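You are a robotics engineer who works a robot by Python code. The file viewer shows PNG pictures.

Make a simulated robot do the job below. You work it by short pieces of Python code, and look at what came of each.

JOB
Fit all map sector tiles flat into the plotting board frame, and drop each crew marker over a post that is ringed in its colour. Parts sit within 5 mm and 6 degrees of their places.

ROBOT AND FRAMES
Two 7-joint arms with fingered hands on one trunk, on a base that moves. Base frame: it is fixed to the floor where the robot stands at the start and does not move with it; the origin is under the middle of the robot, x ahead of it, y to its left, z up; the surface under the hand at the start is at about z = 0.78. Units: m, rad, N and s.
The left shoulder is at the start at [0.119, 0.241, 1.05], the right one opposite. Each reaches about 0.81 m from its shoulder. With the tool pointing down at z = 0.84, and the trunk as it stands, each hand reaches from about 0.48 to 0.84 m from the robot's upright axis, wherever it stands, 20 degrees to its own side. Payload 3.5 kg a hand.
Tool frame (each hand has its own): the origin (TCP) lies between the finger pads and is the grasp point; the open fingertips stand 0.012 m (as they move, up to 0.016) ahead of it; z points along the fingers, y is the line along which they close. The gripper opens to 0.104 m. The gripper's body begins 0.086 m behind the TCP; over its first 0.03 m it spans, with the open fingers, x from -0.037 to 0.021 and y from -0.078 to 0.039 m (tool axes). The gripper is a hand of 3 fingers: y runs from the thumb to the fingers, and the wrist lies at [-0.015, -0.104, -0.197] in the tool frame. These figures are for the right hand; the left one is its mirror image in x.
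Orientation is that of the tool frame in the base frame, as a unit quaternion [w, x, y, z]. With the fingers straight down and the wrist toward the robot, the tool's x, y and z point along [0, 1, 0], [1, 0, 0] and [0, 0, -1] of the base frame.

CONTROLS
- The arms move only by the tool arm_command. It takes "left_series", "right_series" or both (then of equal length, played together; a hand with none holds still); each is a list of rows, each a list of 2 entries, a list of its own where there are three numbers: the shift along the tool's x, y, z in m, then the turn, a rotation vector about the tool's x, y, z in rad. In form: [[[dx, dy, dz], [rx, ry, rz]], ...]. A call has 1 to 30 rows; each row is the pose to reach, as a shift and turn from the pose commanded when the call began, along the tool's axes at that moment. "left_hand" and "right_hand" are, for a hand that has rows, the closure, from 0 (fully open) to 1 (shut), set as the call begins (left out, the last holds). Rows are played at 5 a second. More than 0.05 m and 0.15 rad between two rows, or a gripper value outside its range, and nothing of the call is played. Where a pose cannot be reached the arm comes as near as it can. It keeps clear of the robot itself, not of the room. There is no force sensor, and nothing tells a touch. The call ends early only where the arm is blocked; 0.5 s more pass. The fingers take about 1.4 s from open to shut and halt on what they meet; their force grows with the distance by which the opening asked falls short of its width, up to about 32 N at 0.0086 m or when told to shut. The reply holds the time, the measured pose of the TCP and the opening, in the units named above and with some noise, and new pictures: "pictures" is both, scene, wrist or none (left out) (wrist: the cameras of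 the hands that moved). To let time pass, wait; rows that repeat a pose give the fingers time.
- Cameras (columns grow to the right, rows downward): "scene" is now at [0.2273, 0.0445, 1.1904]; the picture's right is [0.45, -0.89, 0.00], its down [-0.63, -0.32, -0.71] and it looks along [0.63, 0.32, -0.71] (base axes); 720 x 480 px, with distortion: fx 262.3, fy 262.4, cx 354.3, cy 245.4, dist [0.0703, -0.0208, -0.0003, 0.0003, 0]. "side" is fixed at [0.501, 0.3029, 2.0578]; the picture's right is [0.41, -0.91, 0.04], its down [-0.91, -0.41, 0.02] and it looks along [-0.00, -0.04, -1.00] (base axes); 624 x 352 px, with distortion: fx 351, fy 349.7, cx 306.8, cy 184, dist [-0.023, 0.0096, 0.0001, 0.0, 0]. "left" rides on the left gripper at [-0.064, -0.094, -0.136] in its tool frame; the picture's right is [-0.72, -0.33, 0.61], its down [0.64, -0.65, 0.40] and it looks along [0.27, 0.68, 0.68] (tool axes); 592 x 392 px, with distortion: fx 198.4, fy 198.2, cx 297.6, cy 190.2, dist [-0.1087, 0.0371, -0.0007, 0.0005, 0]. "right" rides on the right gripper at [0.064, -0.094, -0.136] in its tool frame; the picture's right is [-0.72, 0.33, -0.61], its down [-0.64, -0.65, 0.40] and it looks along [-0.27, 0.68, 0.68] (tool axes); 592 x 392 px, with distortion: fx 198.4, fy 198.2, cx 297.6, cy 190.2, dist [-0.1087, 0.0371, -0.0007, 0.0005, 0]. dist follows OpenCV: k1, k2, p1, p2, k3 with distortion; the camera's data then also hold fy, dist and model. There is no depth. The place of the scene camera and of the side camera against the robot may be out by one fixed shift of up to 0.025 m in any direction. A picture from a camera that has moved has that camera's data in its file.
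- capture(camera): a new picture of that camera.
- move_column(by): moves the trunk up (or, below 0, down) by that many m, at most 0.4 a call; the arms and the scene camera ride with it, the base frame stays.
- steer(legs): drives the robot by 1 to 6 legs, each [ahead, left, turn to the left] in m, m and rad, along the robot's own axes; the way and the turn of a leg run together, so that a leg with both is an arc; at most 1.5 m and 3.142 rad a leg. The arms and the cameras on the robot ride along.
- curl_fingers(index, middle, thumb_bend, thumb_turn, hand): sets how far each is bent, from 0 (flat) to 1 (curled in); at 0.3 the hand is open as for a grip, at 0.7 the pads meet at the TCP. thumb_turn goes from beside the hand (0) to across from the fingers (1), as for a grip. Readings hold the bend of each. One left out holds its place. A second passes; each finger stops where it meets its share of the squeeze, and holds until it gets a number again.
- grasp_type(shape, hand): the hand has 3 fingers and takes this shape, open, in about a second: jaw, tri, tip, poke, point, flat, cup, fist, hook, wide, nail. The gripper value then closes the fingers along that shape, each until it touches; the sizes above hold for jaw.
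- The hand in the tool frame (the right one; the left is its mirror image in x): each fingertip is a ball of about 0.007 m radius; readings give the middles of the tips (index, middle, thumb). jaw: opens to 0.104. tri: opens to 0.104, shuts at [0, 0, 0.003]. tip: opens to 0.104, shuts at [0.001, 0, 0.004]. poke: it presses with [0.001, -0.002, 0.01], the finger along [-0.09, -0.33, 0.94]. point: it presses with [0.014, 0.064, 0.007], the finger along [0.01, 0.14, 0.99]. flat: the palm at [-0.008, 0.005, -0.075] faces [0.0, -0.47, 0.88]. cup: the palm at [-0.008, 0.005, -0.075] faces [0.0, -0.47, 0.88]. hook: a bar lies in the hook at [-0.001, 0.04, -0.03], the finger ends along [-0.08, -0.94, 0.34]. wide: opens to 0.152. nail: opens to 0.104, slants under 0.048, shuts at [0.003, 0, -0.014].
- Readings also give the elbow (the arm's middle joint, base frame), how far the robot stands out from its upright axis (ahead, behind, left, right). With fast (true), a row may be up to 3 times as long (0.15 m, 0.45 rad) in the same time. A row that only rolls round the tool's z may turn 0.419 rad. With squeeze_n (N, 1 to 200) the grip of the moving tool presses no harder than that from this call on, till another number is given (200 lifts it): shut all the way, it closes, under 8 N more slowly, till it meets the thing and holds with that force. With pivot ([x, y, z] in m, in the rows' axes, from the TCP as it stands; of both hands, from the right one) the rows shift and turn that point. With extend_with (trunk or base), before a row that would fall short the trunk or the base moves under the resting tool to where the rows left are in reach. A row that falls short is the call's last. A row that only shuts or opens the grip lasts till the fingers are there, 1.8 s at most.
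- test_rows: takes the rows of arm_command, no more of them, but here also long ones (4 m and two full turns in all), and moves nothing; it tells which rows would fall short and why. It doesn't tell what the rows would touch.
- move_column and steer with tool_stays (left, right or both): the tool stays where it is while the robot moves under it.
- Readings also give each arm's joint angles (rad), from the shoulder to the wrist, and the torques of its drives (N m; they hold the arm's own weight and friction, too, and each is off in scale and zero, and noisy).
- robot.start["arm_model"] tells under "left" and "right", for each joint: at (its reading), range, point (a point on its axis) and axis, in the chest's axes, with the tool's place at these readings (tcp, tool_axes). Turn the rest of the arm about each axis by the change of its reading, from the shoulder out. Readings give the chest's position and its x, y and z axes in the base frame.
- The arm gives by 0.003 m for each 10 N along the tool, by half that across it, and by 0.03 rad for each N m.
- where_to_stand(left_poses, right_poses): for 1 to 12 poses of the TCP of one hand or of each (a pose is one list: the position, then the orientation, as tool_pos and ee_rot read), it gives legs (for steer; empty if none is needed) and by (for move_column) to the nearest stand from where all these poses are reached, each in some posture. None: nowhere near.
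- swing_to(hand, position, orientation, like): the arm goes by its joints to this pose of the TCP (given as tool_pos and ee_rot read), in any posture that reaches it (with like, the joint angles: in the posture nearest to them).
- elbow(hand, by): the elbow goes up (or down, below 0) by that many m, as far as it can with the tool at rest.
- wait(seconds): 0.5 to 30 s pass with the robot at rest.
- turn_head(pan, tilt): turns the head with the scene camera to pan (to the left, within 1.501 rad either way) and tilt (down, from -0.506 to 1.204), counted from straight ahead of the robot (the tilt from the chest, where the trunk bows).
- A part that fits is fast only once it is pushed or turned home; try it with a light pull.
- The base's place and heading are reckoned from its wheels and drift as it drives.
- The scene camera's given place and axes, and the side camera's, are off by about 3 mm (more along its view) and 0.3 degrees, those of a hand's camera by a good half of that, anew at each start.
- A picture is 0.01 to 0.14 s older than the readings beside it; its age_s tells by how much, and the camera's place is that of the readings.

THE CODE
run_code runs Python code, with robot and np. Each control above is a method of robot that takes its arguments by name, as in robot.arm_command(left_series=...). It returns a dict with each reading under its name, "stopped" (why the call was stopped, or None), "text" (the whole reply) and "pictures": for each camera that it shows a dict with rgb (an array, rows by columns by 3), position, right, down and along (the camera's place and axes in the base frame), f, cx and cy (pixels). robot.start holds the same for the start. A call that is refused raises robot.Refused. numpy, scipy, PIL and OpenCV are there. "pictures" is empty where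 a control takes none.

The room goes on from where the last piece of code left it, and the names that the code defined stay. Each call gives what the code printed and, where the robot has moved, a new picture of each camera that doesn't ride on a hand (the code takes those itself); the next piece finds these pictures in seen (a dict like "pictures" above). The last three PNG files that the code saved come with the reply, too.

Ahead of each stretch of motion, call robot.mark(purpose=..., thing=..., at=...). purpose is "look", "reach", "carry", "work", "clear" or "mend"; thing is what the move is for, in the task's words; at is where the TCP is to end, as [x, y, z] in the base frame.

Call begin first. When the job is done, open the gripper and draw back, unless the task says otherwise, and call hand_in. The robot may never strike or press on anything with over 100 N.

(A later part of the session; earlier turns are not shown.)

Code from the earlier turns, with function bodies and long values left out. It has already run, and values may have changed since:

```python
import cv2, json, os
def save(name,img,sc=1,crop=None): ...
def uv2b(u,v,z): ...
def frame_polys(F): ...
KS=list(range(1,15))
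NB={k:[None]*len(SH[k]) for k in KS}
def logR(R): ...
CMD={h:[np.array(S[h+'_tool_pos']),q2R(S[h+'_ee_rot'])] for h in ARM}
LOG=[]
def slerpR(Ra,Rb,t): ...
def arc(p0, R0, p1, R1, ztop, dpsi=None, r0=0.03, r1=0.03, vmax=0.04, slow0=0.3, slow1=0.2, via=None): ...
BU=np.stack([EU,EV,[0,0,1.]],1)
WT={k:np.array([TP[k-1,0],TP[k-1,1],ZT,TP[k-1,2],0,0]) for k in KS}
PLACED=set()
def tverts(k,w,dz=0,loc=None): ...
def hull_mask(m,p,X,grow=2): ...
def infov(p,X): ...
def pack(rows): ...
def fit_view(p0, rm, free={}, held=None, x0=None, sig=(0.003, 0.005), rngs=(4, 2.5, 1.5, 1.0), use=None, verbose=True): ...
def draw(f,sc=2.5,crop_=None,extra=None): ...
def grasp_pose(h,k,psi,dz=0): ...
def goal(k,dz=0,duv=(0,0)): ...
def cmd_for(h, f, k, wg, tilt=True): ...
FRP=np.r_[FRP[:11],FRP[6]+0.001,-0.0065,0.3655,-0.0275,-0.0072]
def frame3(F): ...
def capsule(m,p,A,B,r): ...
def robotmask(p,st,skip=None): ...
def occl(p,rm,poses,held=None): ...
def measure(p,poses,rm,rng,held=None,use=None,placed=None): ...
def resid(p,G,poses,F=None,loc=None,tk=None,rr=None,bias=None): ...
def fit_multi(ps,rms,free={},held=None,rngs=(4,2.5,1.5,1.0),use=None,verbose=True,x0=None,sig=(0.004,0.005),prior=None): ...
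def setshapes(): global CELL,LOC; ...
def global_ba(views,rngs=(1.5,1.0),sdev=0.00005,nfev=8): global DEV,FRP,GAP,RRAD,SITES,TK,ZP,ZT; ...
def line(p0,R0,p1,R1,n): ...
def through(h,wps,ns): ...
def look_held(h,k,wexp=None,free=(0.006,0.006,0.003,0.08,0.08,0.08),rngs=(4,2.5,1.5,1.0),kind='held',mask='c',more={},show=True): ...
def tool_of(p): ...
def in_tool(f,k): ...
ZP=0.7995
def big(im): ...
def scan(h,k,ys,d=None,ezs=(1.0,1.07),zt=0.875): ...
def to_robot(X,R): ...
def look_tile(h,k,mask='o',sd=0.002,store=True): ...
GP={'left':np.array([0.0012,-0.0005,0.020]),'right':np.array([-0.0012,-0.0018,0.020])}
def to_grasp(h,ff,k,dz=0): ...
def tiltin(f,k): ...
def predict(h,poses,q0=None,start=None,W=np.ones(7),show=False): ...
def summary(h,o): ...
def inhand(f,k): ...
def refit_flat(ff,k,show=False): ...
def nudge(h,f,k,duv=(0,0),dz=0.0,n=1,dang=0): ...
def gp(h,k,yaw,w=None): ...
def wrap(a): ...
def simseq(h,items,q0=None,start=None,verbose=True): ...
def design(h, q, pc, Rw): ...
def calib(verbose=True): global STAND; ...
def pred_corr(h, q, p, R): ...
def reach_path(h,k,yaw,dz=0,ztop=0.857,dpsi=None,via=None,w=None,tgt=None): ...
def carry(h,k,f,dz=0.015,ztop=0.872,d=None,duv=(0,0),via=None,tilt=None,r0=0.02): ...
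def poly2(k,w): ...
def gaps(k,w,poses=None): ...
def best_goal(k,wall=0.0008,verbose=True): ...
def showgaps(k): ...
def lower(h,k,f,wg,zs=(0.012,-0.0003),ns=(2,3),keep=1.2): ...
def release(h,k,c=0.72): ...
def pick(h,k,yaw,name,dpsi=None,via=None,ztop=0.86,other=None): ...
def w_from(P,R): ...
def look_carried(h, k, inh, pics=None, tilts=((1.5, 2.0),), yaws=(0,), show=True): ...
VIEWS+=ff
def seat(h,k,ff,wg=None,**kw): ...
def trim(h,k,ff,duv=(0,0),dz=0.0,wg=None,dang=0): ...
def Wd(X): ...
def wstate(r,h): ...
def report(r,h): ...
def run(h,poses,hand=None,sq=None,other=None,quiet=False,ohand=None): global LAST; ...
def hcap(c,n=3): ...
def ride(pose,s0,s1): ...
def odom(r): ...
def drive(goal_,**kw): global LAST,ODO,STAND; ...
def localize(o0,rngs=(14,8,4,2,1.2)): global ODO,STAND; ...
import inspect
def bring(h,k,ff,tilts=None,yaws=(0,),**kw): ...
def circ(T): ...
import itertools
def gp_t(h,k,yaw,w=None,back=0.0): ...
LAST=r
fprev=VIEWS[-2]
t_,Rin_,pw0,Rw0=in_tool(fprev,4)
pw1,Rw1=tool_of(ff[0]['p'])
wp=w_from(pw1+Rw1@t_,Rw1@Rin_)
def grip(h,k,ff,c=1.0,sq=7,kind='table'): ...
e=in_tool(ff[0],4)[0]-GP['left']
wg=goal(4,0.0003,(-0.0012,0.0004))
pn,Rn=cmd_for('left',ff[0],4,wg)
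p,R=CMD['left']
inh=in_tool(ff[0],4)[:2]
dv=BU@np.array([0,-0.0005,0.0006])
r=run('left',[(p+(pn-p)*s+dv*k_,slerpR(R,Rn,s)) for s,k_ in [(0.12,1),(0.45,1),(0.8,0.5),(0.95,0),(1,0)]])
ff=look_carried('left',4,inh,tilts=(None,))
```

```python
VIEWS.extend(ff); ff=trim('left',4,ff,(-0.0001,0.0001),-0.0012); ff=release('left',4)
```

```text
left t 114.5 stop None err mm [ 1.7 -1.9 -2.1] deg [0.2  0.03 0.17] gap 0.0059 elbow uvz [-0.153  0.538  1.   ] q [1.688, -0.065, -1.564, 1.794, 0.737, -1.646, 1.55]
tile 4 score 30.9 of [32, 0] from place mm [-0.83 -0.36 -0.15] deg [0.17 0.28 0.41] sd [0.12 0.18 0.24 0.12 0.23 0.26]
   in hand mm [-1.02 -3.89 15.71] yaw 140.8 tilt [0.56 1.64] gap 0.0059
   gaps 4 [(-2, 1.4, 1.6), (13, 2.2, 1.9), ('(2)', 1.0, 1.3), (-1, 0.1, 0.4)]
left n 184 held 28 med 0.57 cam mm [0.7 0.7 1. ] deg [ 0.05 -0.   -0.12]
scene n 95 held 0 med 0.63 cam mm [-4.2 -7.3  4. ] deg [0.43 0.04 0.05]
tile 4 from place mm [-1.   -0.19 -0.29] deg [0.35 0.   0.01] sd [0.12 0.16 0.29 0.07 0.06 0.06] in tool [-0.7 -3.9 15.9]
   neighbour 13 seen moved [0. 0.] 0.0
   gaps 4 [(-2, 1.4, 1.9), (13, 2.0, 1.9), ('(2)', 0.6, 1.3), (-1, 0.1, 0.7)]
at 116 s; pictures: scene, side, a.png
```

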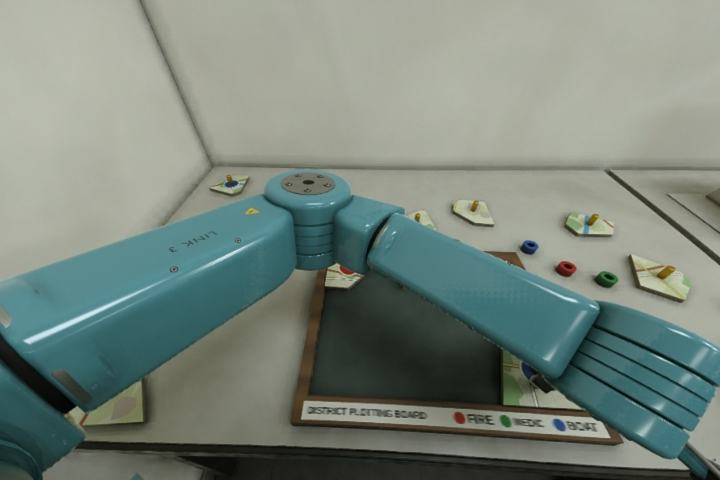

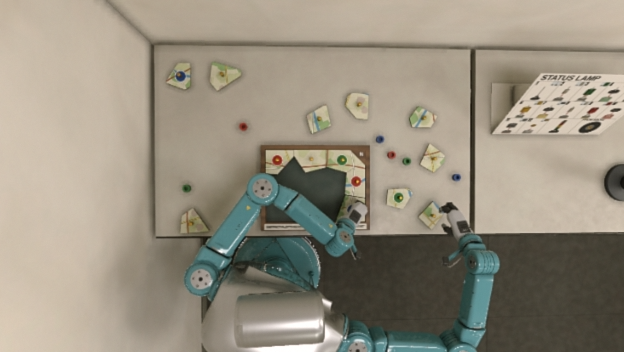

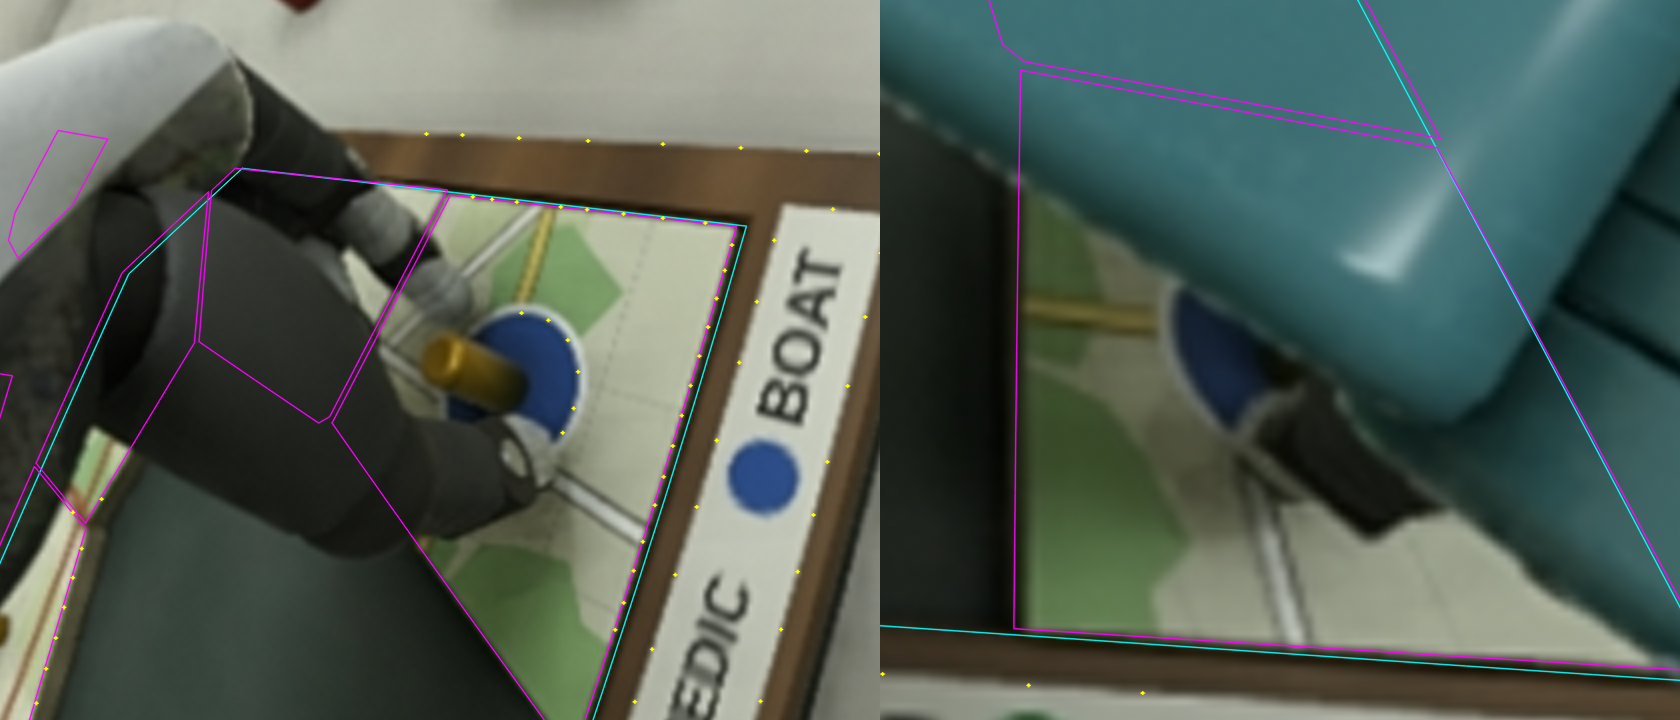

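```python
import time; t0=time.time(); print(len(VIEWS)); 
try: global_ba(VIEWS,(1.2,),nfev=4)
except Exception as e: print('ERR',e)
print(time.time()-t0)
for k in PLACED: d=WT[k]-goal(k); print(k,(d[:3]*1000).round(2),np.degrees(wrap(d[3])).round(2)); showgaps(k)
for k in KS:
    if k not in PLACED: print(k,WT[k][:2].round(3),goal(k)[:2].round(3),round(np.degrees(wrap(FRP[2]-WT[k][3])),1),NB[k])
```

```text
96
med [0.55, 0.76, 0.5, 0.83, 0.52, 0.47, 0.74, 0.6, 0.32, 0.57, 0.39, 0.56, 0.25, 0.59, 0.23, 0.54, 0.26, 0.54, 0.26, 0.59, 0.57, 0.66, 0.53, 0.43, 0.57, 0.45, 0.54, 0.46, 0.47, 0.48, 0.5, 0.44, 0.46, 0.45, 0.46, 0.43, 0.45, 0.45, 0.46, 0.49, 0.45, 0.37, 0.47, 0.4, 0.47, 0.43, 0.5, 0.37, 0.54, 0.41, 0.55, 0.42, 0.48, 0.88, 0.51, 0.52, 0.55, 0.5, 0.51, 0.49, 0.43, 0.43, 0.43, 0.41, 0.42, 0.64, 0.53, 0.64, 0.55, 0.34, 0.51, 0.38, 0.5, 0.38, 0.45, 0.42, 0.42, 0.51, 0.88, 0.48, 0.55, 0.46, 0.48, 0.46, 0.49, 0.34, 0.53, 0.41, 0.55, 0.48, 0.43, 0.46, 0.45, 0.39, 0.48, 0.48] 
F [-0.1614  0.4108  0.0023  0.3601  0.2604  0.0548  0.7964  0.0176  0.0175  0.0313  0.0174  0.7985 -0.0046  0.3648 -0.0276 -0.0076] gap [1.3961 1.0949] [0.0561 0.075 ] z [0.7913 0.0096 0.7995 0.0187] bias [ 0.1252 -0.0969  0.1813  0.1768]
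inset mm 0.8095823876496063
51.81161856651306
3 [-0.34  0.75  0.  ] 0.03
   gaps 3 [(8, 1.5, 1.6), ('(11)', 1.5, 1.5), ('(1)', 2.2, 2.2), (9, 1.9, 1.8), (-4, 0.3, 0.4)]
4 [-0.64 -0.68  0.  ] 0.36
   gaps 4 [(-2, 1.5, 2.0), (13, 2.4, 2.2), ('(2)', 0.8, 1.4), (-1, 0.0, 0.7)]
8 [-0.61  0.18  0.  ] -0.19
   gaps 8 [('(11)', 2.1, 1.8), (3, 1.6, 1.6), (-4, 1.1, 0.8), (-5, 0.6, 0.3), ('(6)', 1.7, 1.5)]
9 [0.11 0.79 0.  ] 0.18
   gaps 9 [(-4, 0.2, 0.5), (3, 1.8, 1.9), ('(5)', 2.0, 2.3), (13, 2.0, 1.6), (-3, 0.3, 0.5)]
13 [0.1  0.09 0.  ] 0.5
   gaps 13 [(-2, 0.5, 1.5), (-3, 1.1, 1.3), (9, 1.6, 2.0), ('(5)', 1.2, 1.9), ('(2)', 1.6, 1.6), (4, 2.2, 2.4)]
1 [-0.464  0.934] [0.021 0.559] -145.7 [11, 7, 2, 5, 3]
2 [-0.315  0.939] [0.076 0.477] -93.9 [1, 10, -1, 4, 13, 5]
5 [0.03  0.783] [0.091 0.561] 62.6 [13, 9, 1, 2]
6 [0.174 0.836] [-0.125  0.536] -177.9 [11, 8, -5, 14, 12, 7]
7 [0.412 0.79 ] [-0.034  0.518] -26.7 [6, 12, 10, 1, 11]
10 [-0.425  0.408] [0.014 0.446] -4.2 [12, -1, 2, 7]
11 [0.451 0.642] [-0.066  0.59 ] -17.6 [6, 7, 1, 3, 8]
12 [0.324 0.499] [-0.063  0.455] 94.6 [10, 7, 6, 14, -1]
14 [0.448 0.432] [-0.128  0.451] 43.8 [-1, 12, 6, -5]
at 116 s; pictures: none, as the robot has not moved
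```

```python
from scipy.optimize import linprog
def lin_gaps(k):
    # gap rows for tile k about its nominal place: (j, g0, d/dx_k, d/dx_j), units mm and degrees
    Q=poly2(k,goal(k)); inn=frame_polys(FRP)[0]; ck=goal(k)[:2]; rows=[]
    for i,j in enumerate(NB[k]):
        if j<0: A,B=inn[-1-j],inn[(-j)%5]
        else: Qj=poly2(j,goal(j)); e=NB[j].index(k); A,B=Qj[(e+1)%len(Qj)],Qj[e]
        d=(B-A)/np.linalg.norm(B-A); n=np.array([-d[1],d[0]])
        for a in (Q[i],Q[(i+1)%len(Q)]):
            jac=lambda c:np.r_[n,(np.array([-(a-c)[1],(a-c)[0]])@n)*1000*np.pi/180]
            rows.append((j,(a-A)@n*1000,jac(ck),None if j<0 else -jac(goal(j)[:2])))
    return rows
def offs(k): d=WT[k]-goal(k); return np.array([d[0]*1e3,d[1]*1e3,np.degrees(wrap(d[3]))])
def plan_lp(order,gmin=0.7,wmin=0.4,cap=3.5,emax=6.0,LG=None):
    LG=LG or {k:lin_gaps(k) for k in order}; n=len(order); ix={k:i for i,k in enumerate(order)}
    # per tile: final(3) entry(3) c |final|(3) |entry-final|(3); then the least clearance
    N=13*n+1; A=[];b=[]
    def add(terms,rhs):
        r=np.zeros(N)
        for i,v in terms: r[i:i+np.size(v)]+=v
        A.append(r); b.append(rhs)
    for k in order:
        o=13*ix[k]
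        for j,g0,dk,dj in LG[k]:
            if j in ix and ix[j]>ix[k]: continue
            if j>=0 and j not in ix: g0=g0+dj@offs(j)
            tj=[(13*ix[j],-dj)] if j in ix else []
            add([(o,-dk)]+tj,g0-(wmin if j<0 else gmin)); add([(o+3,-dk),(o+6,1.)]+tj,g0)
        for a in range(3):
            for s in (1.,-1.): add([(o+a,s),(o+7+a,-1.)],0); add([(o+3+a,s),(o+a,-s),(o+10+a,-1.)],0)
        add([(N-1,1.),(o+6,-1.)],0)
    c=np.zeros(N); c[-1]=-5; bd=[]
    for k in order:
        o=13*ix[k]; c[o+6]=-1; c[o+7:o+10]=[0.05,0.05,0.1]; c[o+10:o+13]=[0.03,0.03,0.5]
        bd+=[(-2.2,2.2)]*2+[(-1.2,1.2)]+[(None,None)]*3+[(None,cap)]+[(0,None)]*3+[(0,emax)]*2+[(0,1)]
    s=linprog(c,A_ub=np.array(A),b_ub=b,bounds=bd+[(None,None)],method='highs')
    if s.x is None: return None
    return s.fun,{k:(s.x[13*i:13*i+3],s.x[13*i+3:13*i+6],s.x[13*i+6]) for k,i in ix.items()}
rest=[k for k in KS if k not in PLACED]; LG={k:lin_gaps(k) for k in rest}; out=[]
for a in itertools.permutations([2,5,1]):
    for bb in ([14,12],):
        for c_ in itertools.permutations([10,6,11,7]):
            o=list(a)+bb+list(c_); s=plan_lp(o,LG=LG)
            if s: out.append((s[0],o,s[1]))
out.sort(key=lambda x:x[0])
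for f_,o,s in out[:12]+[x for x in out if x[1]==[2,5,1,14,12,10,6,11,7]]: print(round(f_,2),o,[round(s[k][2],1) for k in o])
for k,(fi,en,c) in out[0][2].items(): print(k,fi.round(1),en.round(1),round(c,1))
im=np.full((640,860,3),255,np.uint8); T_=lambda Q:np.c_[(Q[:,0]+0.18)*2100,(0.69-Q[:,1])*2100].astype(np.int32)
for k in KS:
    cv2.fillPoly(im,[T_(poly2(k,goal(k)))],(150,200,150) if k in PLACED else (220,220,220)); cv2.putText(im,str(k),tuple(T_(goal(k)[None,:2])[0].tolist()),0,0.8,(0,0,0),2)
save('a.png',im)
```

```text
-30.77 [5, 1, 2, 14, 12, 10, 7, 11, 6] [np.float64(3.5), np.float64(3.5), np.float64(1.6), np.float64(3.5), np.float64(3.5), np.float64(1.6), np.float64(3.5), np.float64(2.1), np.float64(1.6)]
-30.68 [5, 1, 2, 14, 12, 11, 6, 7, 10] [np.float64(3.5), np.float64(3.5), np.float64(1.6), np.float64(3.5), np.float64(3.5), np.float64(3.0), np.float64(1.6), np.float64(2.4), np.float64(1.6)]
-30.65 [5, 1, 2, 14, 12, 10, 7, 6, 11] [np.float64(3.5), np.float64(3.5), np.float64(1.6), np.float64(3.5), np.float64(3.5), np.float64(1.6), np.float64(3.5), np.float64(1.6), np.float64(1.8)]
-30.63 [5, 1, 2, 14, 12, 11, 7, 10, 6] [np.float64(3.5), np.float64(3.5), np.float64(1.6), np.float64(3.5), np.float64(3.5), np.float64(3.0), np.float64(2.4), np.float64(1.6), np.float64(1.6)]
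-30.63 [5, 1, 2, 14, 12, 11, 7, 6, 10] [np.float64(3.5), np.float64(3.5), np.float64(1.6), np.float64(3.5), np.float64(3.5), np.float64(3.0), np.float64(2.4), np.float64(1.6), np.float64(1.6)]
-30.6 [5, 1, 2, 14, 12, 10, 11, 7, 6] [np.float64(3.5), np.float64(3.5), np.float64(1.6), np.float64(3.5), np.float64(3.5), np.float64(1.6), np.float64(2.9), np.float64(2.5), np.float64(1.6)]
-30.6 [5, 1, 2, 14, 12, 11, 10, 7, 6] [np.float64(3.5), np.float64(3.5), np.float64(1.6), np.float64(3.5), np.float64(3.5), np.float64(2.9), np.float64(1.6), np.float64(2.5), np.float64(1.6)]
-30.56 [5, 2, 1, 14, 12, 10, 7, 11, 6] [np.float64(3.5), np.float64(2.5), np.float64(2.5), np.float64(3.5), np.float64(3.5), np.float64(1.6), np.float64(3.5), np.float64(2.2), np.float64(1.6)]
-30.56 [5, 1, 2, 14, 12, 10, 11, 6, 7] [np.float64(3.5), np.float64(3.5), np.float64(1.6), np.float64(3.5), np.float64(3.5), np.float64(1.6), np.float64(2.9), np.float64(1.6), np.float64(2.5)]
-30.56 [5, 1, 2, 14, 12, 11, 10, 6, 7] [np.float64(3.5), np.float64(3.5), np.float64(1.6), np.float64(3.5), np.float64(3.5), np.float64(2.9), np.float64(1.6), np.float64(1.6), np.float64(2.5)]
-30.56 [5, 1, 2, 14, 12, 11, 6, 10, 7] [np.float64(3.5), np.float64(3.5), np.float64(1.6), np.float64(3.5), np.float64(3.5), np.float64(2.9), np.float64(1.6), np.float64(1.6), np.float64(2.5)]
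-30.52 [5, 2, 1, 14, 12, 11, 6, 7, 10] [np.float64(3.5), np.float64(2.5), np.float64(2.4), np.float64(3.5), np.float64(3.5), np.float64(3.4), np.float64(1.6), np.float64(2.3), np.float64(1.6)]
-28.28 [2, 5, 1, 14, 12, 10, 6, 11, 7] [np.float64(3.5), np.float64(1.6), np.float64(2.5), np.float64(3.5), np.float64(3.5), np.float64(1.6), np.float64(1.6), np.float64(2.0), np.float64(2.7)]
5 [ 0.1  0.5 -0. ] [-2.4 -0.9 -0. ] 3.5
1 [ 0.8  1.7 -0. ] [-1.8 -1.8 -0. ] 3.5
2 [ 0.4  0.9 -0. ] [-0.7  0.5 -0. ] 1.6
14 [-0.  -0.3 -0. ] [ 2.4  2.4 -0. ] 3.5
12 [ 0.  -0.7 -0. ] [ 1.8  2.4 -0. ] 3.5
10 [ 0.4 -0.7 -0. ] [ 0.4  0.5 -0. ] 1.6
7 [ 0.4 -1.5 -0. ] [-2.8  3.1 -0. ] 3.5
11 [ 0.8 -0.  -0.2] [-1.1 -1.4 -0.2] 2.1
6 [-0. -0. -0.] [ 0.5 -0.1 -0. ] 1.6
at 116 s; pictures: a.png
```

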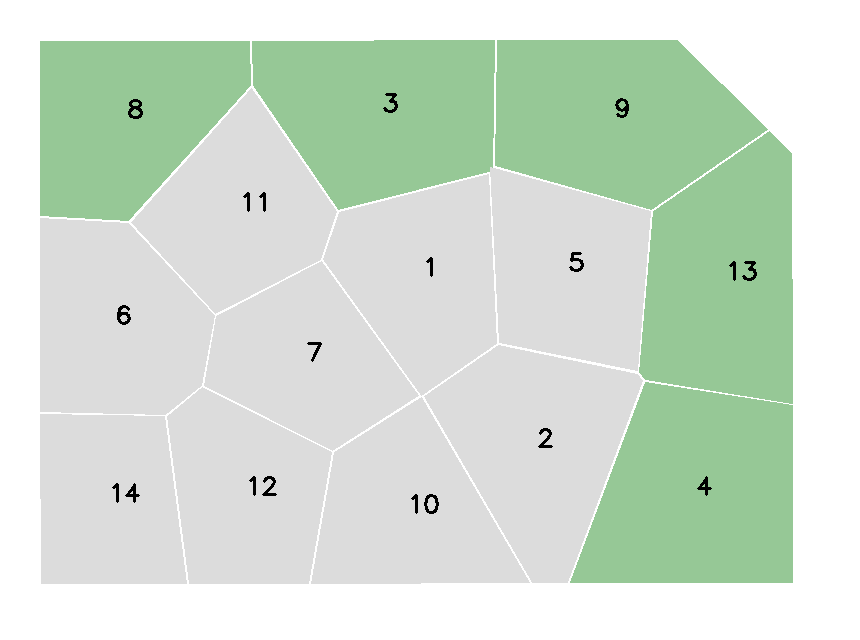

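```python
def simseq2(h,items,q0=None,start=None,verbose=True):
    cur=start or tuple(CMD[h]); q=q0; outs=[]
    for it in items:
        k,yaw=it['k'],it['yaw']; a=gp(h,k,yaw); path=arc(*cur,*a,0.86,dpsi=np.radians(it['dr']) if 'dr' in it else None,via=it.get('vr')); o=predict(h,path,q,cur); q=o[-1][0]; cur=a; outs.append(o)
        if verbose: print(' reach',k,yaw,summary(h,o))
        d=wrap(FRP[2]-WT[k][3]); d=d if 'd' not in it else np.radians(it['d'])+wrap(d-np.radians(it['d'])); b=gp(h,k,yaw+np.degrees(d),goal(k)); o=predict(h,arc(*cur,*b,0.872,dpsi=d,via=it.get('vc')),q,cur); q=o[-1][0]; cur=b; outs.append(o)
        if verbose: print(' carry',k,round(yaw+np.degrees(d)),summary(h,o))
    return q,cur,outs
V1_=[uv2b(-0.12,0.88,0.872)]
for y5,y2 in [(-60,20),(-70,30),(-50,10)]:
    print(y5,y2); _=simseq2('left',[dict(k=5,yaw=y5),dict(k=2,yaw=y2,vr=V1_,vc=V1_),dict(k=1,yaw=55,vr=V1_,vc=V1_)])
print('no via'); _=simseq2('left',[dict(k=5,yaw=-60),dict(k=2,yaw=20),dict(k=1,yaw=55,vr=V1_,vc=V1_)])
```

```text
-60 20
 reach 5 -60 margin 0.34 (j6 row 0/13) q4min 0.74 |q6|min 1.06 q2max 0.46 elbow z 1.003..1.003 u -0.30..-0.16 wrist u -0.07 qend [ 1.66  0.3  -1.24  0.74  1.67 -1.11 -0.74]
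 carry 5 3 margin 0.35 (j6 row 10/13) q4min 0.75 |q6|min 1.07 q2max 0.49 elbow z 1.011..1.016 u -0.31..-0.22 wrist u -0.07 qend [ 1.74  0.19 -1.57  1.8   0.81 -1.63  1.63]
 reach 2 20 margin 0.35 (j6 row 1/19) q4min 0.81 |q6|min 0.93 q2max 0.85 elbow z 1.019..1.019 u -0.42..-0.22 wrist u -0.34 qend [ 1.68  0.84 -1.38  0.81  1.22 -0.93  0.39]
 carry 2 -74 margin 0.55 (j4 row 17/21) q4min 0.83 |q6|min 0.96 q2max 0.85 elbow z 0.997..0.997 u -0.42..-0.29 wrist u -0.34 qend [ 1.66  0.42 -1.48  1.95  1.25 -1.02  0.27]
 reach 1 55 margin 0.55 (j4 row 1/24) q4min 0.69 |q6|min 1.05 q2max 1.00 elbow z 1.007..1.023 u -0.46..-0.29 wrist u -0.43 qend [ 1.69  0.94 -1.41  0.69  1.02 -1.05  0.84]
 carry 1 -91 margin 0.67 (j4 row 0/24) q4min 0.70 |q6|min 1.06 q2max 1.01 elbow z 0.986..0.986 u -0.46..-0.34 wrist u -0.43 qend [ 1.59  0.57 -1.34  1.74  1.67 -1.12 -0.51]
-70 30
 reach 5 -70 margin 0.34 (j6 row 0/13) q4min 0.43 |q6|min 1.06 q2max 0.45 elbow z 1.010..1.015 u -0.30..-0.16 wrist u -0.07 qend [ 1.7   0.17 -1.2   0.43  1.76 -1.24 -1.08]
 carry 5 -7 margin 0.42 (j4 row 0/13) q4min 0.46 |q6|min 1.07 q2max 0.49 elbow z 1.017..1.017 u -0.31..-0.22 wrist u -0.07 qend [ 1.74  0.25 -1.57  1.84  0.82 -1.51  1.48]
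 reach 2 30 margin 0.47 (j6 row 1/19) q4min 0.85 |q6|min 0.99 q2max 0.84 elbow z 1.021..1.021 u -0.41..-0.24 wrist u -0.32 qend [ 1.7   0.83 -1.43  0.85  1.1  -0.99  0.66]
 carry 2 -64 margin 0.49 (j4 row 18/21) q4min 0.86 |q6|min 1.02 q2max 0.84 elbow z 1.003..1.003 u -0.41..-0.29 wrist u -0.32 qend [ 1.68  0.41 -1.51  2.01  1.1  -1.06  0.55]
 reach 1 55 margin 0.49 (j4 row 1/24) q4min 0.69 |q6|min 1.04 q2max 0.99 elbow z 1.013..1.024 u -0.46..-0.29 wrist u -0.43 qend [ 1.7   0.94 -1.43  0.69  1.03 -1.04  0.85]
 carry 1 -91 margin 0.67 (j4 row 0/24) q4min 0.70 |q6|min 1.05 q2max 1.01 elbow z 0.989..0.989 u -0.46..-0.34 wrist u -0.43 qend [ 1.6   0.58 -1.35  1.74  1.67 -1.11 -0.51]
-50 10
 reach 5 -50 margin 0.34 (j6 row 0/13) q4min 0.91 |q6|min 1.02 q2max 0.46 elbow z 1.000..1.000 u -0.30..-0.16 wrist u -0.07 qend [ 1.65  0.37 -1.28  0.91  1.55 -1.02 -0.43]
 carry 5 13 margin 0.23 (j6 row 10/13) q4min 0.92 |q6|min 1.05 q2max 0.48 elbow z 1.008..1.013 u -0.31..-0.21 wrist u -0.07 qend [ 1.73  0.14 -1.56  1.75  0.82 -1.74  1.77]
 reach 2 10 margin 0.24 (j6 row 1/19) q4min 0.74 |q6|min 0.91 q2max 0.85 elbow z 1.016..1.016 u -0.42..-0.21 wrist u -0.36 qend [ 1.67  0.83 -1.32  0.74  1.36 -0.91  0.08]
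 carry 2 -84 margin 0.62 (j4 row 17/21) q4min 0.75 |q6|min 0.94 q2max 0.84 elbow z 0.990..0.990 u -0.42..-0.29 wrist u -0.36 qend [ 1.63  0.4  -1.43  1.88  1.39 -1.03 -0.01]
 reach 1 55 margin 0.62 (j4 row 2/24) q4min 0.69 |q6|min 1.05 q2max 1.00 elbow z 0.999..1.022 u -0.46..-0.29 wrist u -0.43 qend [ 1.68  0.94 -1.39  0.69  1.01 -1.05  0.84]
 carry 1 -91 margin 0.67 (j4 row 0/24) q4min 0.70 |q6|min 1.07 q2max 1.01 elbow z 0.984..0.984 u -0.46..-0.34 wrist u -0.43 qend [ 1.57  0.57 -1.32  1.74  1.66 -1.13 -0.51]
no via
 reach 5 -60 margin 0.34 (j6 row 0/13) q4min 0.74 |q6|min 1.06 q2max 0.46 elbow z 1.003..1.003 u -0.30..-0.16 wrist u -0.07 qend [ 1.66  0.3  -1.24  0.74  1.67 -1.11 -0.74]
 carry 5 3 margin 0.35 (j6 row 10/13) q4min 0.75 |q6|min 1.07 q2max 0.49 elbow z 1.011..1.016 u -0.31..-0.22 wrist u -0.07 qend [ 1.74  0.19 -1.57  1.8   0.81 -1.63  1.63]
 reach 2 20 margin 0.35 (j6 row 1/18) q4min 0.81 |q6|min 0.92 q2max 0.97 elbow z 1.020..1.020 u -0.45..-0.22 wrist u -0.34 qend [ 1.69  0.84 -1.41  0.81  1.23 -0.92  0.4 ]
 carry 2 -74 margin 0.48 (j4 row 13/20) q4min 0.83 |q6|min 0.96 q2max 1.07 elbow z 1.004..1.004 u -0.48..-0.29 wrist u -0.34 qend [ 1.68  0.42 -1.51  1.95  1.26 -1.    0.28]
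 reach 1 55 margin 0.55 (j4 row 1/24) q4min 0.69 |q6|min 1.02 q2max 1.00 elbow z 1.014..1.026 u -0.46..-0.29 wrist u -0.43 qend [ 1.71  0.94 -1.46  0.69  1.05 -1.04  0.85]
 carry 1 -91 margin 0.67 (j4 row 0/24) q4min 0.70 |q6|min 1.04 q2max 1.01 elbow z 0.992..0.992 u -0.46..-0.34 wrist u -0.43 qend [ 1.61  0.58 -1.37  1.74  1.68 -1.09 -0.51]
at 116 s; pictures: none, as the robot has not moved
```

```python
ORDER=[5,2,1,14,12,10,11,6,7]
def entry(k,verbose=True):
    o=[k]+[j for j in ORDER if j not in PLACED and j!=k]; fi,en,c=plan_lp(o)[1][k]; mk=lambda x:goal(k)+np.array([x[0]*1e-3,x[1]*1e-3,0,np.radians(x[2]),0,0])
    if verbose: print('final',fi.round(1),'entry',en.round(1),'room',round(c,1))
    return mk(fi),mk(en),c
def mingap(k,w=None):
    w=WT[k] if w is None else w; return min(min(a,b) for j,a,b in gaps(k,w) if j<0 or j in PLACED)*1000
TILT={'left':None,'right':None}
def bring(h,k,ff,dz=0.020,tilts=(None,),yaws=(0,),**kw):
    wF,wE,c=entry(k); duv=(wE-goal(k))[:2]; kw.setdefault('ztop',0.874)
    wg,path=carry(h,k,ff[0],dz=dz,duv=duv,**kw); robot.mark(purpose='carry',thing=f'map sector tile {k}',at=[float(x) for x in path[-1][0]-[0,0,dz]])
    inh=in_tool(ff[0],k)[:2]
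    r=run(h,path); print(r[h+'_fingertips'],r[h+'_bend']); g=look_carried(h,k,inh,tilts=tilts,yaws=yaws); showgaps(k); VIEWS.extend(g); return g
def down(h,k,ff,wE,zs,ns,keep=1.0):
    f=ff[0]; lower(h,k,f,wE,zs=zs,ns=ns,keep=keep); print(LAST[h+'_fingertips'])
    g=look_carried(h,k,in_tool(f,k)[:2],tilts=(None,)); showgaps(k); VIEWS.extend(g); return g
def slide(h,k,ff,wF,z=-0.0001):
    f=ff[0]; g=wF.copy(); g[2]=ZP+z; g[4:]=f['poses'][k][4:]*0.5; n=1+int(np.linalg.norm((g-f['poses'][k])[:3])>0.002)
    run(h,through(h,[cmd_for(h,f,k,g)],[n])); g=look_carried(h,k,in_tool(f,k)[:2],tilts=(None,)); showgaps(k); VIEWS.extend(g); return g
ff=pick('left',5,-60,'four-sided')
```

```text
reach 5 14 corr [-1.2 -1.6  0.4] margin 0.34 (j6 row 0/14) q4min 0.72 |q6|min 1.06 q2max 0.46 elbow z 1.003..1.003 u -0.30..-0.16 wrist u -0.07 qend [ 1.66  0.3  -1.24  0.72  1.67 -1.11 -0.75]
left t 119.3 stop None err mm [ 1.8 -2.9 -2.8] deg [ 0.08  0.14 -0.07] gap 0.0271 elbow uvz [-0.252  0.58   0.998] q [1.656, 0.286, -1.216, 0.712, 1.648, -1.121, -0.752]
left n 115 held 0 med 1.2 cam mm [-1.9 -1.8  0.6] deg [-0.11  0.08  0.16]
scene n 350 held 0 med 0.58 cam mm [-5.1 -5.5  1.8] deg [ 0.35 -0.15 -0.01]
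tile update mm [-0.5 -0.6] 0.3 post in tool [-1.5 -6.2 13.9] tool - cmd [-0.  -3.6 -3. ]
left t 121.6 stop None err mm [ 1.  -2.  -2.1] deg [-0.03  0.11  0.04] gap 0.0084 elbow uvz [-0.259  0.582  1.004] q [1.66, 0.3, -1.216, 0.735, 1.646, -1.127, -0.74]
[[-0.0023, 0.0104, 0.0044], [0.0081, -0.0032, -0.0524], [-0.0001, -0.0111, 0.0034]] [0.67, 0.97, 0.66, 1.0]
left n 110 held 17 med 1.24 cam mm [-2.1 -1.8 -0.1] deg [-0.13  0.02  0.17]
scene n 351 held 5 med 0.57 cam mm [-5.1 -5.5  1.8] deg [ 0.35 -0.15 -0.01]
tile 5 from place mm [-61.91 221.19  -7.14] deg [-64.88   0.05   0.43] sd [0.19 0.18 0.23 0.16 0.2  0.18] in tool [-1.5 -4.6 17. ]
   moved [-0.9  0.1  1. ] [-2.54  0.05  0.43]
   in hand mm [-1.51 -4.61 17.01] yaw 160.6 tilt [-0.28  0.4 ] gap 0.0084
at 122 s; pictures: scene, side, a.png
```

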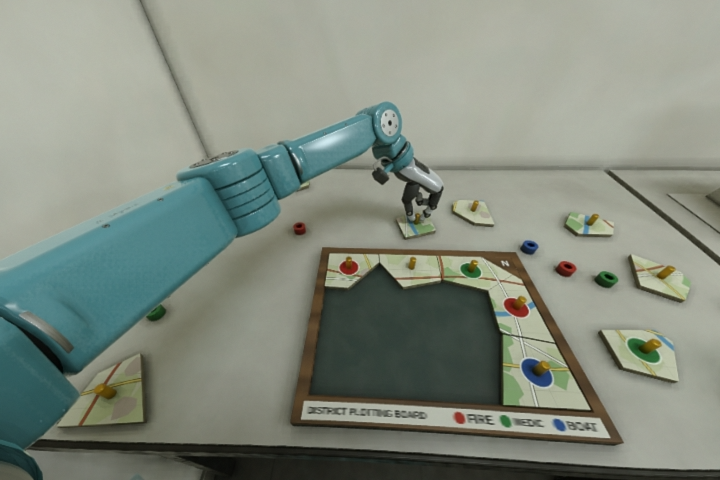

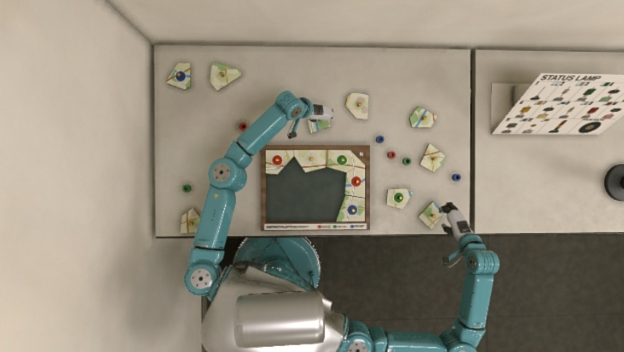

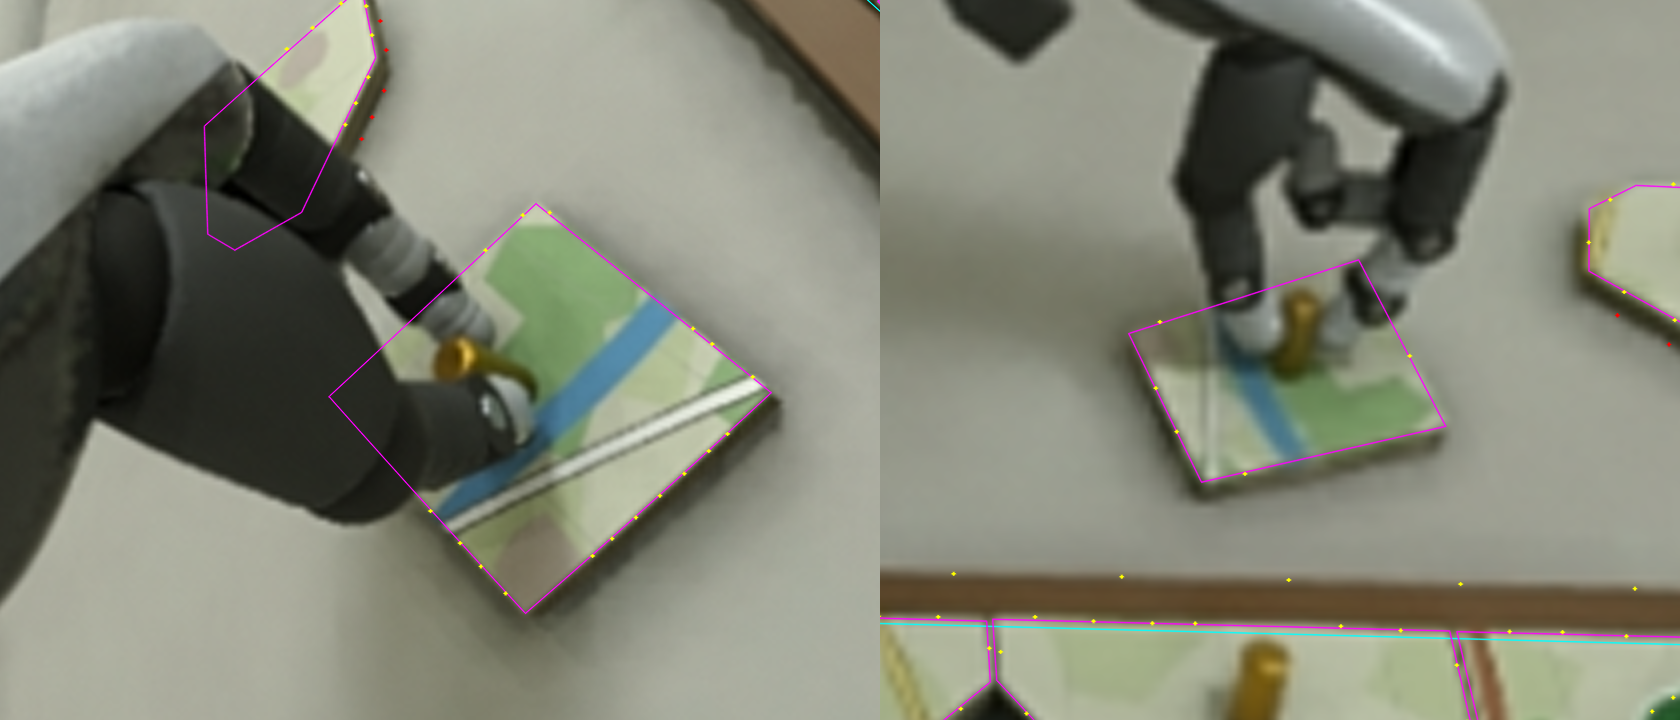

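```python
save('a.png',draw(ff[0],2.5))
f=ff[0]
for key,val in f['G'].items():
    r_=resid(f['p'],{key:val},f['poses']); print(key,len(r_),np.round(np.median(r_),1),end=' | ')
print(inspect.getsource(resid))
```

```text
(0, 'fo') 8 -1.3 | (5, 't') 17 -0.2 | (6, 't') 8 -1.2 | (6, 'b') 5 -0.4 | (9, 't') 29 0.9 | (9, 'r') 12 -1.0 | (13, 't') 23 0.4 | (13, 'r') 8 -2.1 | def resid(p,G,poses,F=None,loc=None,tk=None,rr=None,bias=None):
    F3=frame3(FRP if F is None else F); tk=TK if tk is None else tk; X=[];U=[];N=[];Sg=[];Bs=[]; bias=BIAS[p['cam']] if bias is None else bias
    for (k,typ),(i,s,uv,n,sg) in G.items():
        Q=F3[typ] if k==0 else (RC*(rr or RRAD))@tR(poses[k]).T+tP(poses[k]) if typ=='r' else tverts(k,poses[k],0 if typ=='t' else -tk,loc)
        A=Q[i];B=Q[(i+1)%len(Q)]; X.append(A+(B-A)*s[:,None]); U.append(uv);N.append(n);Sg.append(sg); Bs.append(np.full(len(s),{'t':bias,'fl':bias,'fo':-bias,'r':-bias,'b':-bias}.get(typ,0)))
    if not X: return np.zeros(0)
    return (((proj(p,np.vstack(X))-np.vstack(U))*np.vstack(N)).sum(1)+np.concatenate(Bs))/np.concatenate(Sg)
at 122 s; pictures: a.png
```

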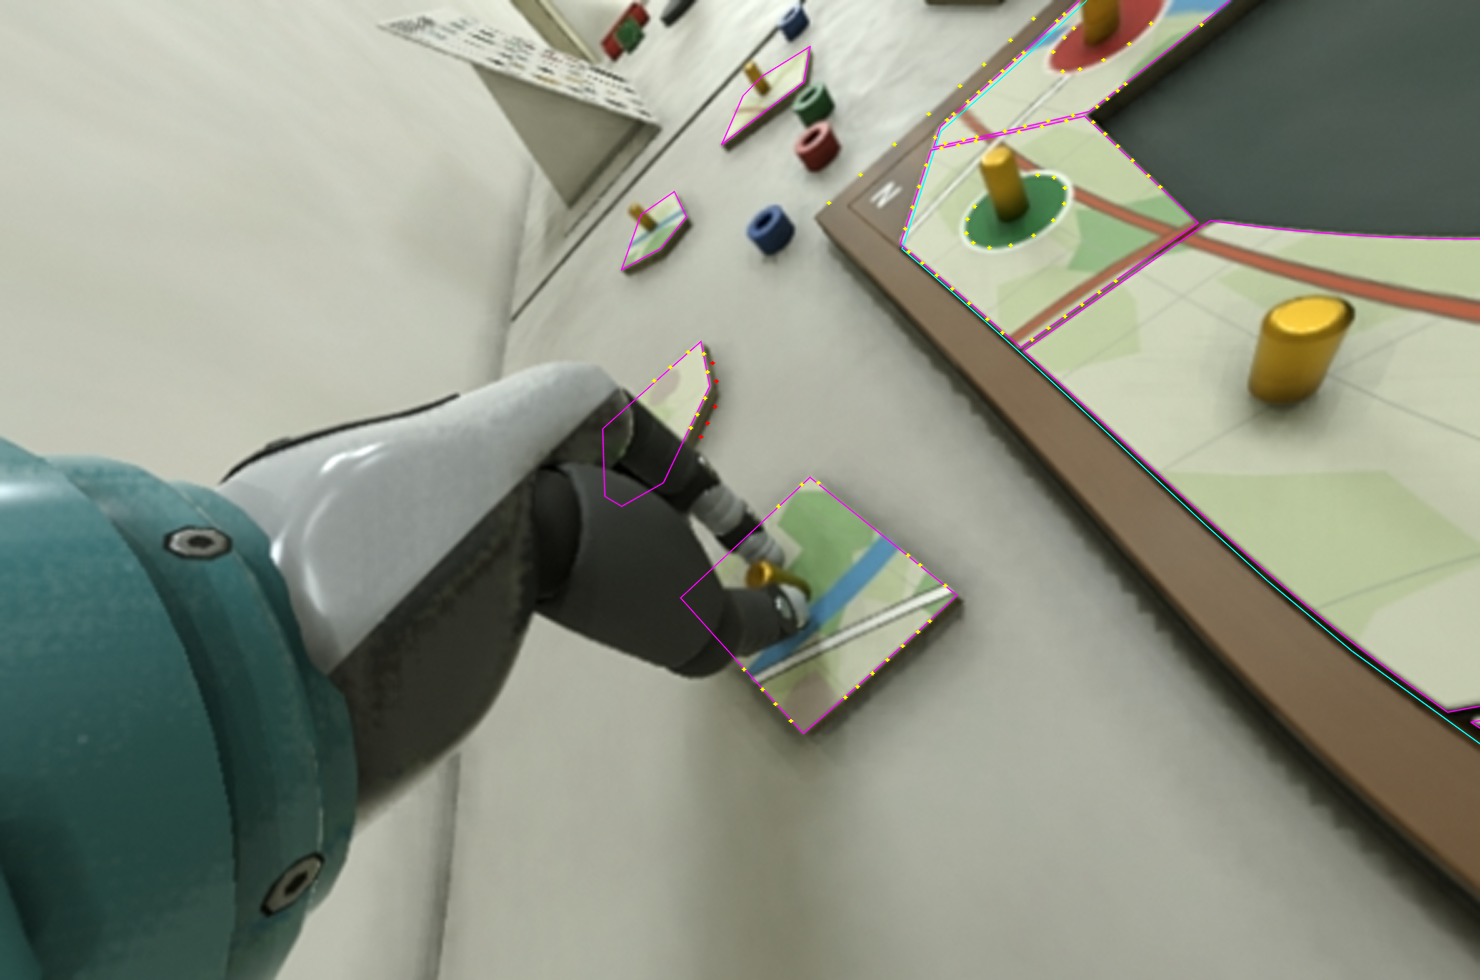

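```python
ff=bring('left',5,ff)
```

```text
final [0.6 1.2 0. ] entry [-2.3 -0.9  0. ] room 3.5
carry 5 13 corr [-0.   1.5  0.3] margin 0.30 (j6 row 11/13) q4min 0.76 |q6|min 1.10 q2max 0.49 elbow z 1.010..1.019 u -0.31..-0.22 wrist u -0.08 qend [ 1.74  0.18 -1.52  1.81  0.82 -1.7   1.65]
left t 124.7 stop None err mm [ 1.2 -3.7 -0.4] deg [ 0.36 -0.01 -0.13] gap 0.0086 elbow uvz [-0.219  0.569  1.028] q [1.794, 0.175, -1.569, 1.798, 0.864, -1.662, 1.676]
[[-0.0004, 0.0108, 0.0041], [0.0081, -0.0035, -0.0585], [-0.0006, -0.0121, 0.0029]] [0.67, 1.0, 0.66, 1.0]
tile 5 score 21.9 of [15, 10] from place mm [-1.31 -0.22 18.76] deg [ 2.83 -1.46  0.03] sd [0.12 0.13 0.18 0.22 0.25 0.41]
   in hand mm [-1.26 -5.08 17.39] yaw 157.61 tilt [0.67 1.84] gap 0.0086
   gaps 5 [(13, 1.0, 4.1), (9, 1.4, 5.0), ('(1)', -2.4, 1.7), ('(2)', -0.3, 3.0)]
at 125 s; pictures: scene, side, a.png
```

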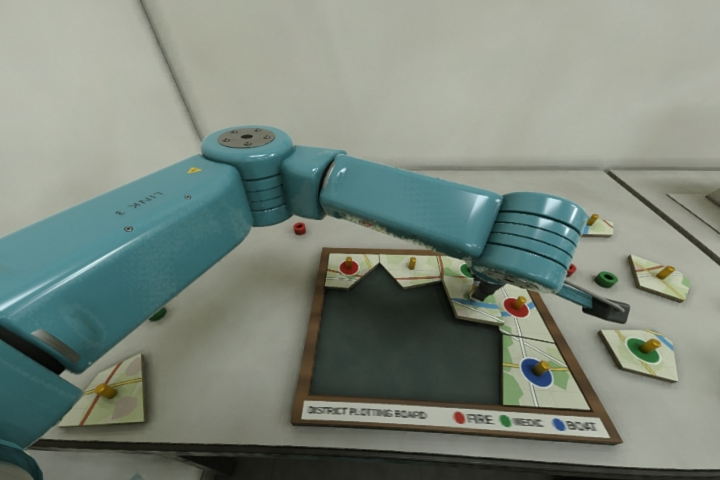

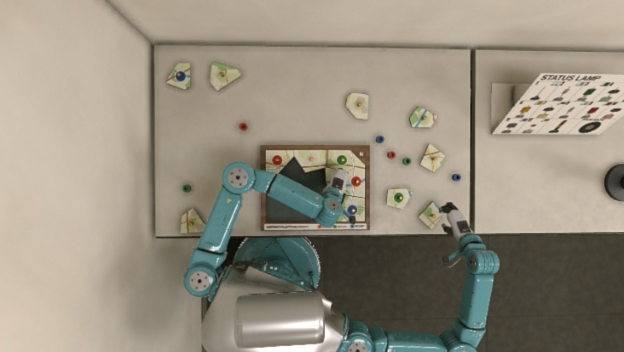

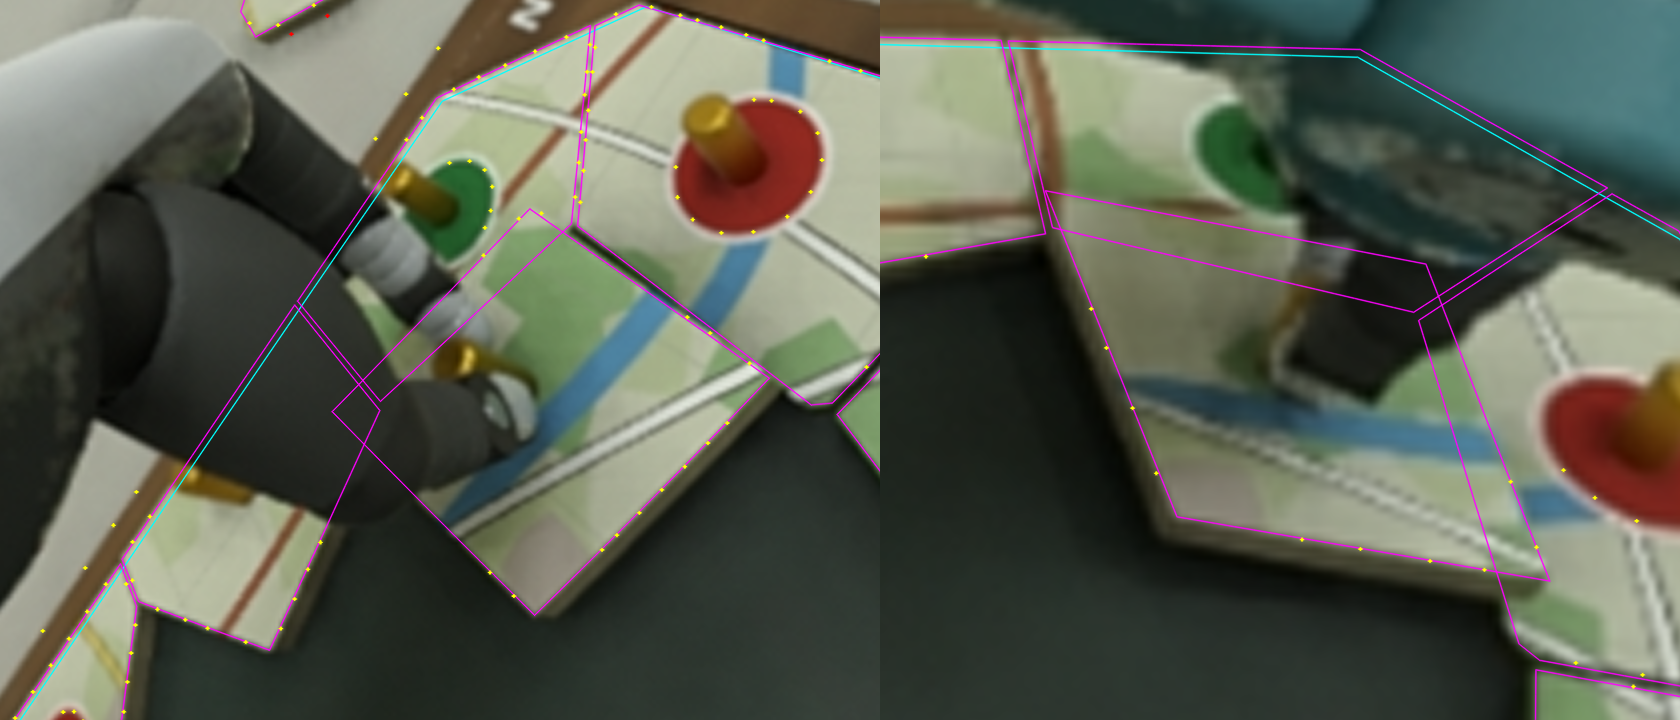

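```python
def sep(A,B):
    # separation of two convex polygons (negative: overlap)
    best=-9
    for P_,Q_ in ((A,B),(B,A)):
        c=P_.mean(0)
        for i in range(len(P_)):
            d=P_[(i+1)%len(P_)]-P_[i]; n=np.array([d[1],-d[0]])/np.linalg.norm(d); n=n if n@(P_[i]-c)>0 else -n; best=max(best,((Q_-P_[i])@n).min())
    return best
def seps(k,w): return {j:round(sep(poly2(k,w),poly2(j,WT[j]))*1000,1) for j in PLACED if j!=k and sep(poly2(k,w),poly2(j,WT[j]))<0.006}
wF,wE,c=entry(5); print(seps(5,wE),seps(5,wF))
wE2=goal(5,0,(-0.0018,-0.0025)); print(seps(5,wE2))
if min(seps(5,wE2).values())>min(seps(5,wE).values()): wE=wE2
ff=down('left',5,ff,wE,zs=(0.015,0.0012),ns=(2,3))
```

```text
final [0.6 1.2 0. ] entry [-2.3 -0.9  0. ] room 3.5
{3: np.float64(-0.3), 9: np.float64(3.5), 13: np.float64(3.5)} {3: np.float64(0.1), 9: np.float64(0.7), 13: np.float64(0.7)}
{3: np.float64(1.4), 4: np.float64(5.8), 9: np.float64(4.9), 13: np.float64(2.8)}
left t 126.1 stop None err mm [ 2.1 -1.3 -1.2] deg [-0.03 -0.03  0.19] gap 0.0087 elbow uvz [-0.223  0.572  1.022] q [1.763, 0.187, -1.604, 1.824, 0.799, -1.625, 1.672]
[[-0.0004, 0.0108, 0.0041], [0.0081, -0.0035, -0.0585], [-0.0006, -0.0121, 0.0029]]
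tile 5 score 16.6 of [14, 6] from place mm [-1.19 -1.36  1.17] deg [ 1.33 -1.09 -0.63] sd [0.13 0.19 0.26 0.28 0.34 0.62]
   in hand mm [-1.85 -5.49 16.74] yaw 156.76 tilt [1.23 2.63] gap 0.0087
   gaps 5 [(13, 1.9, 3.0), (9, 3.2, 4.8), ('(1)', -1.0, 0.9), ('(2)', -0.7, 0.8)]
at 126 s; pictures: scene, side, a.png
```

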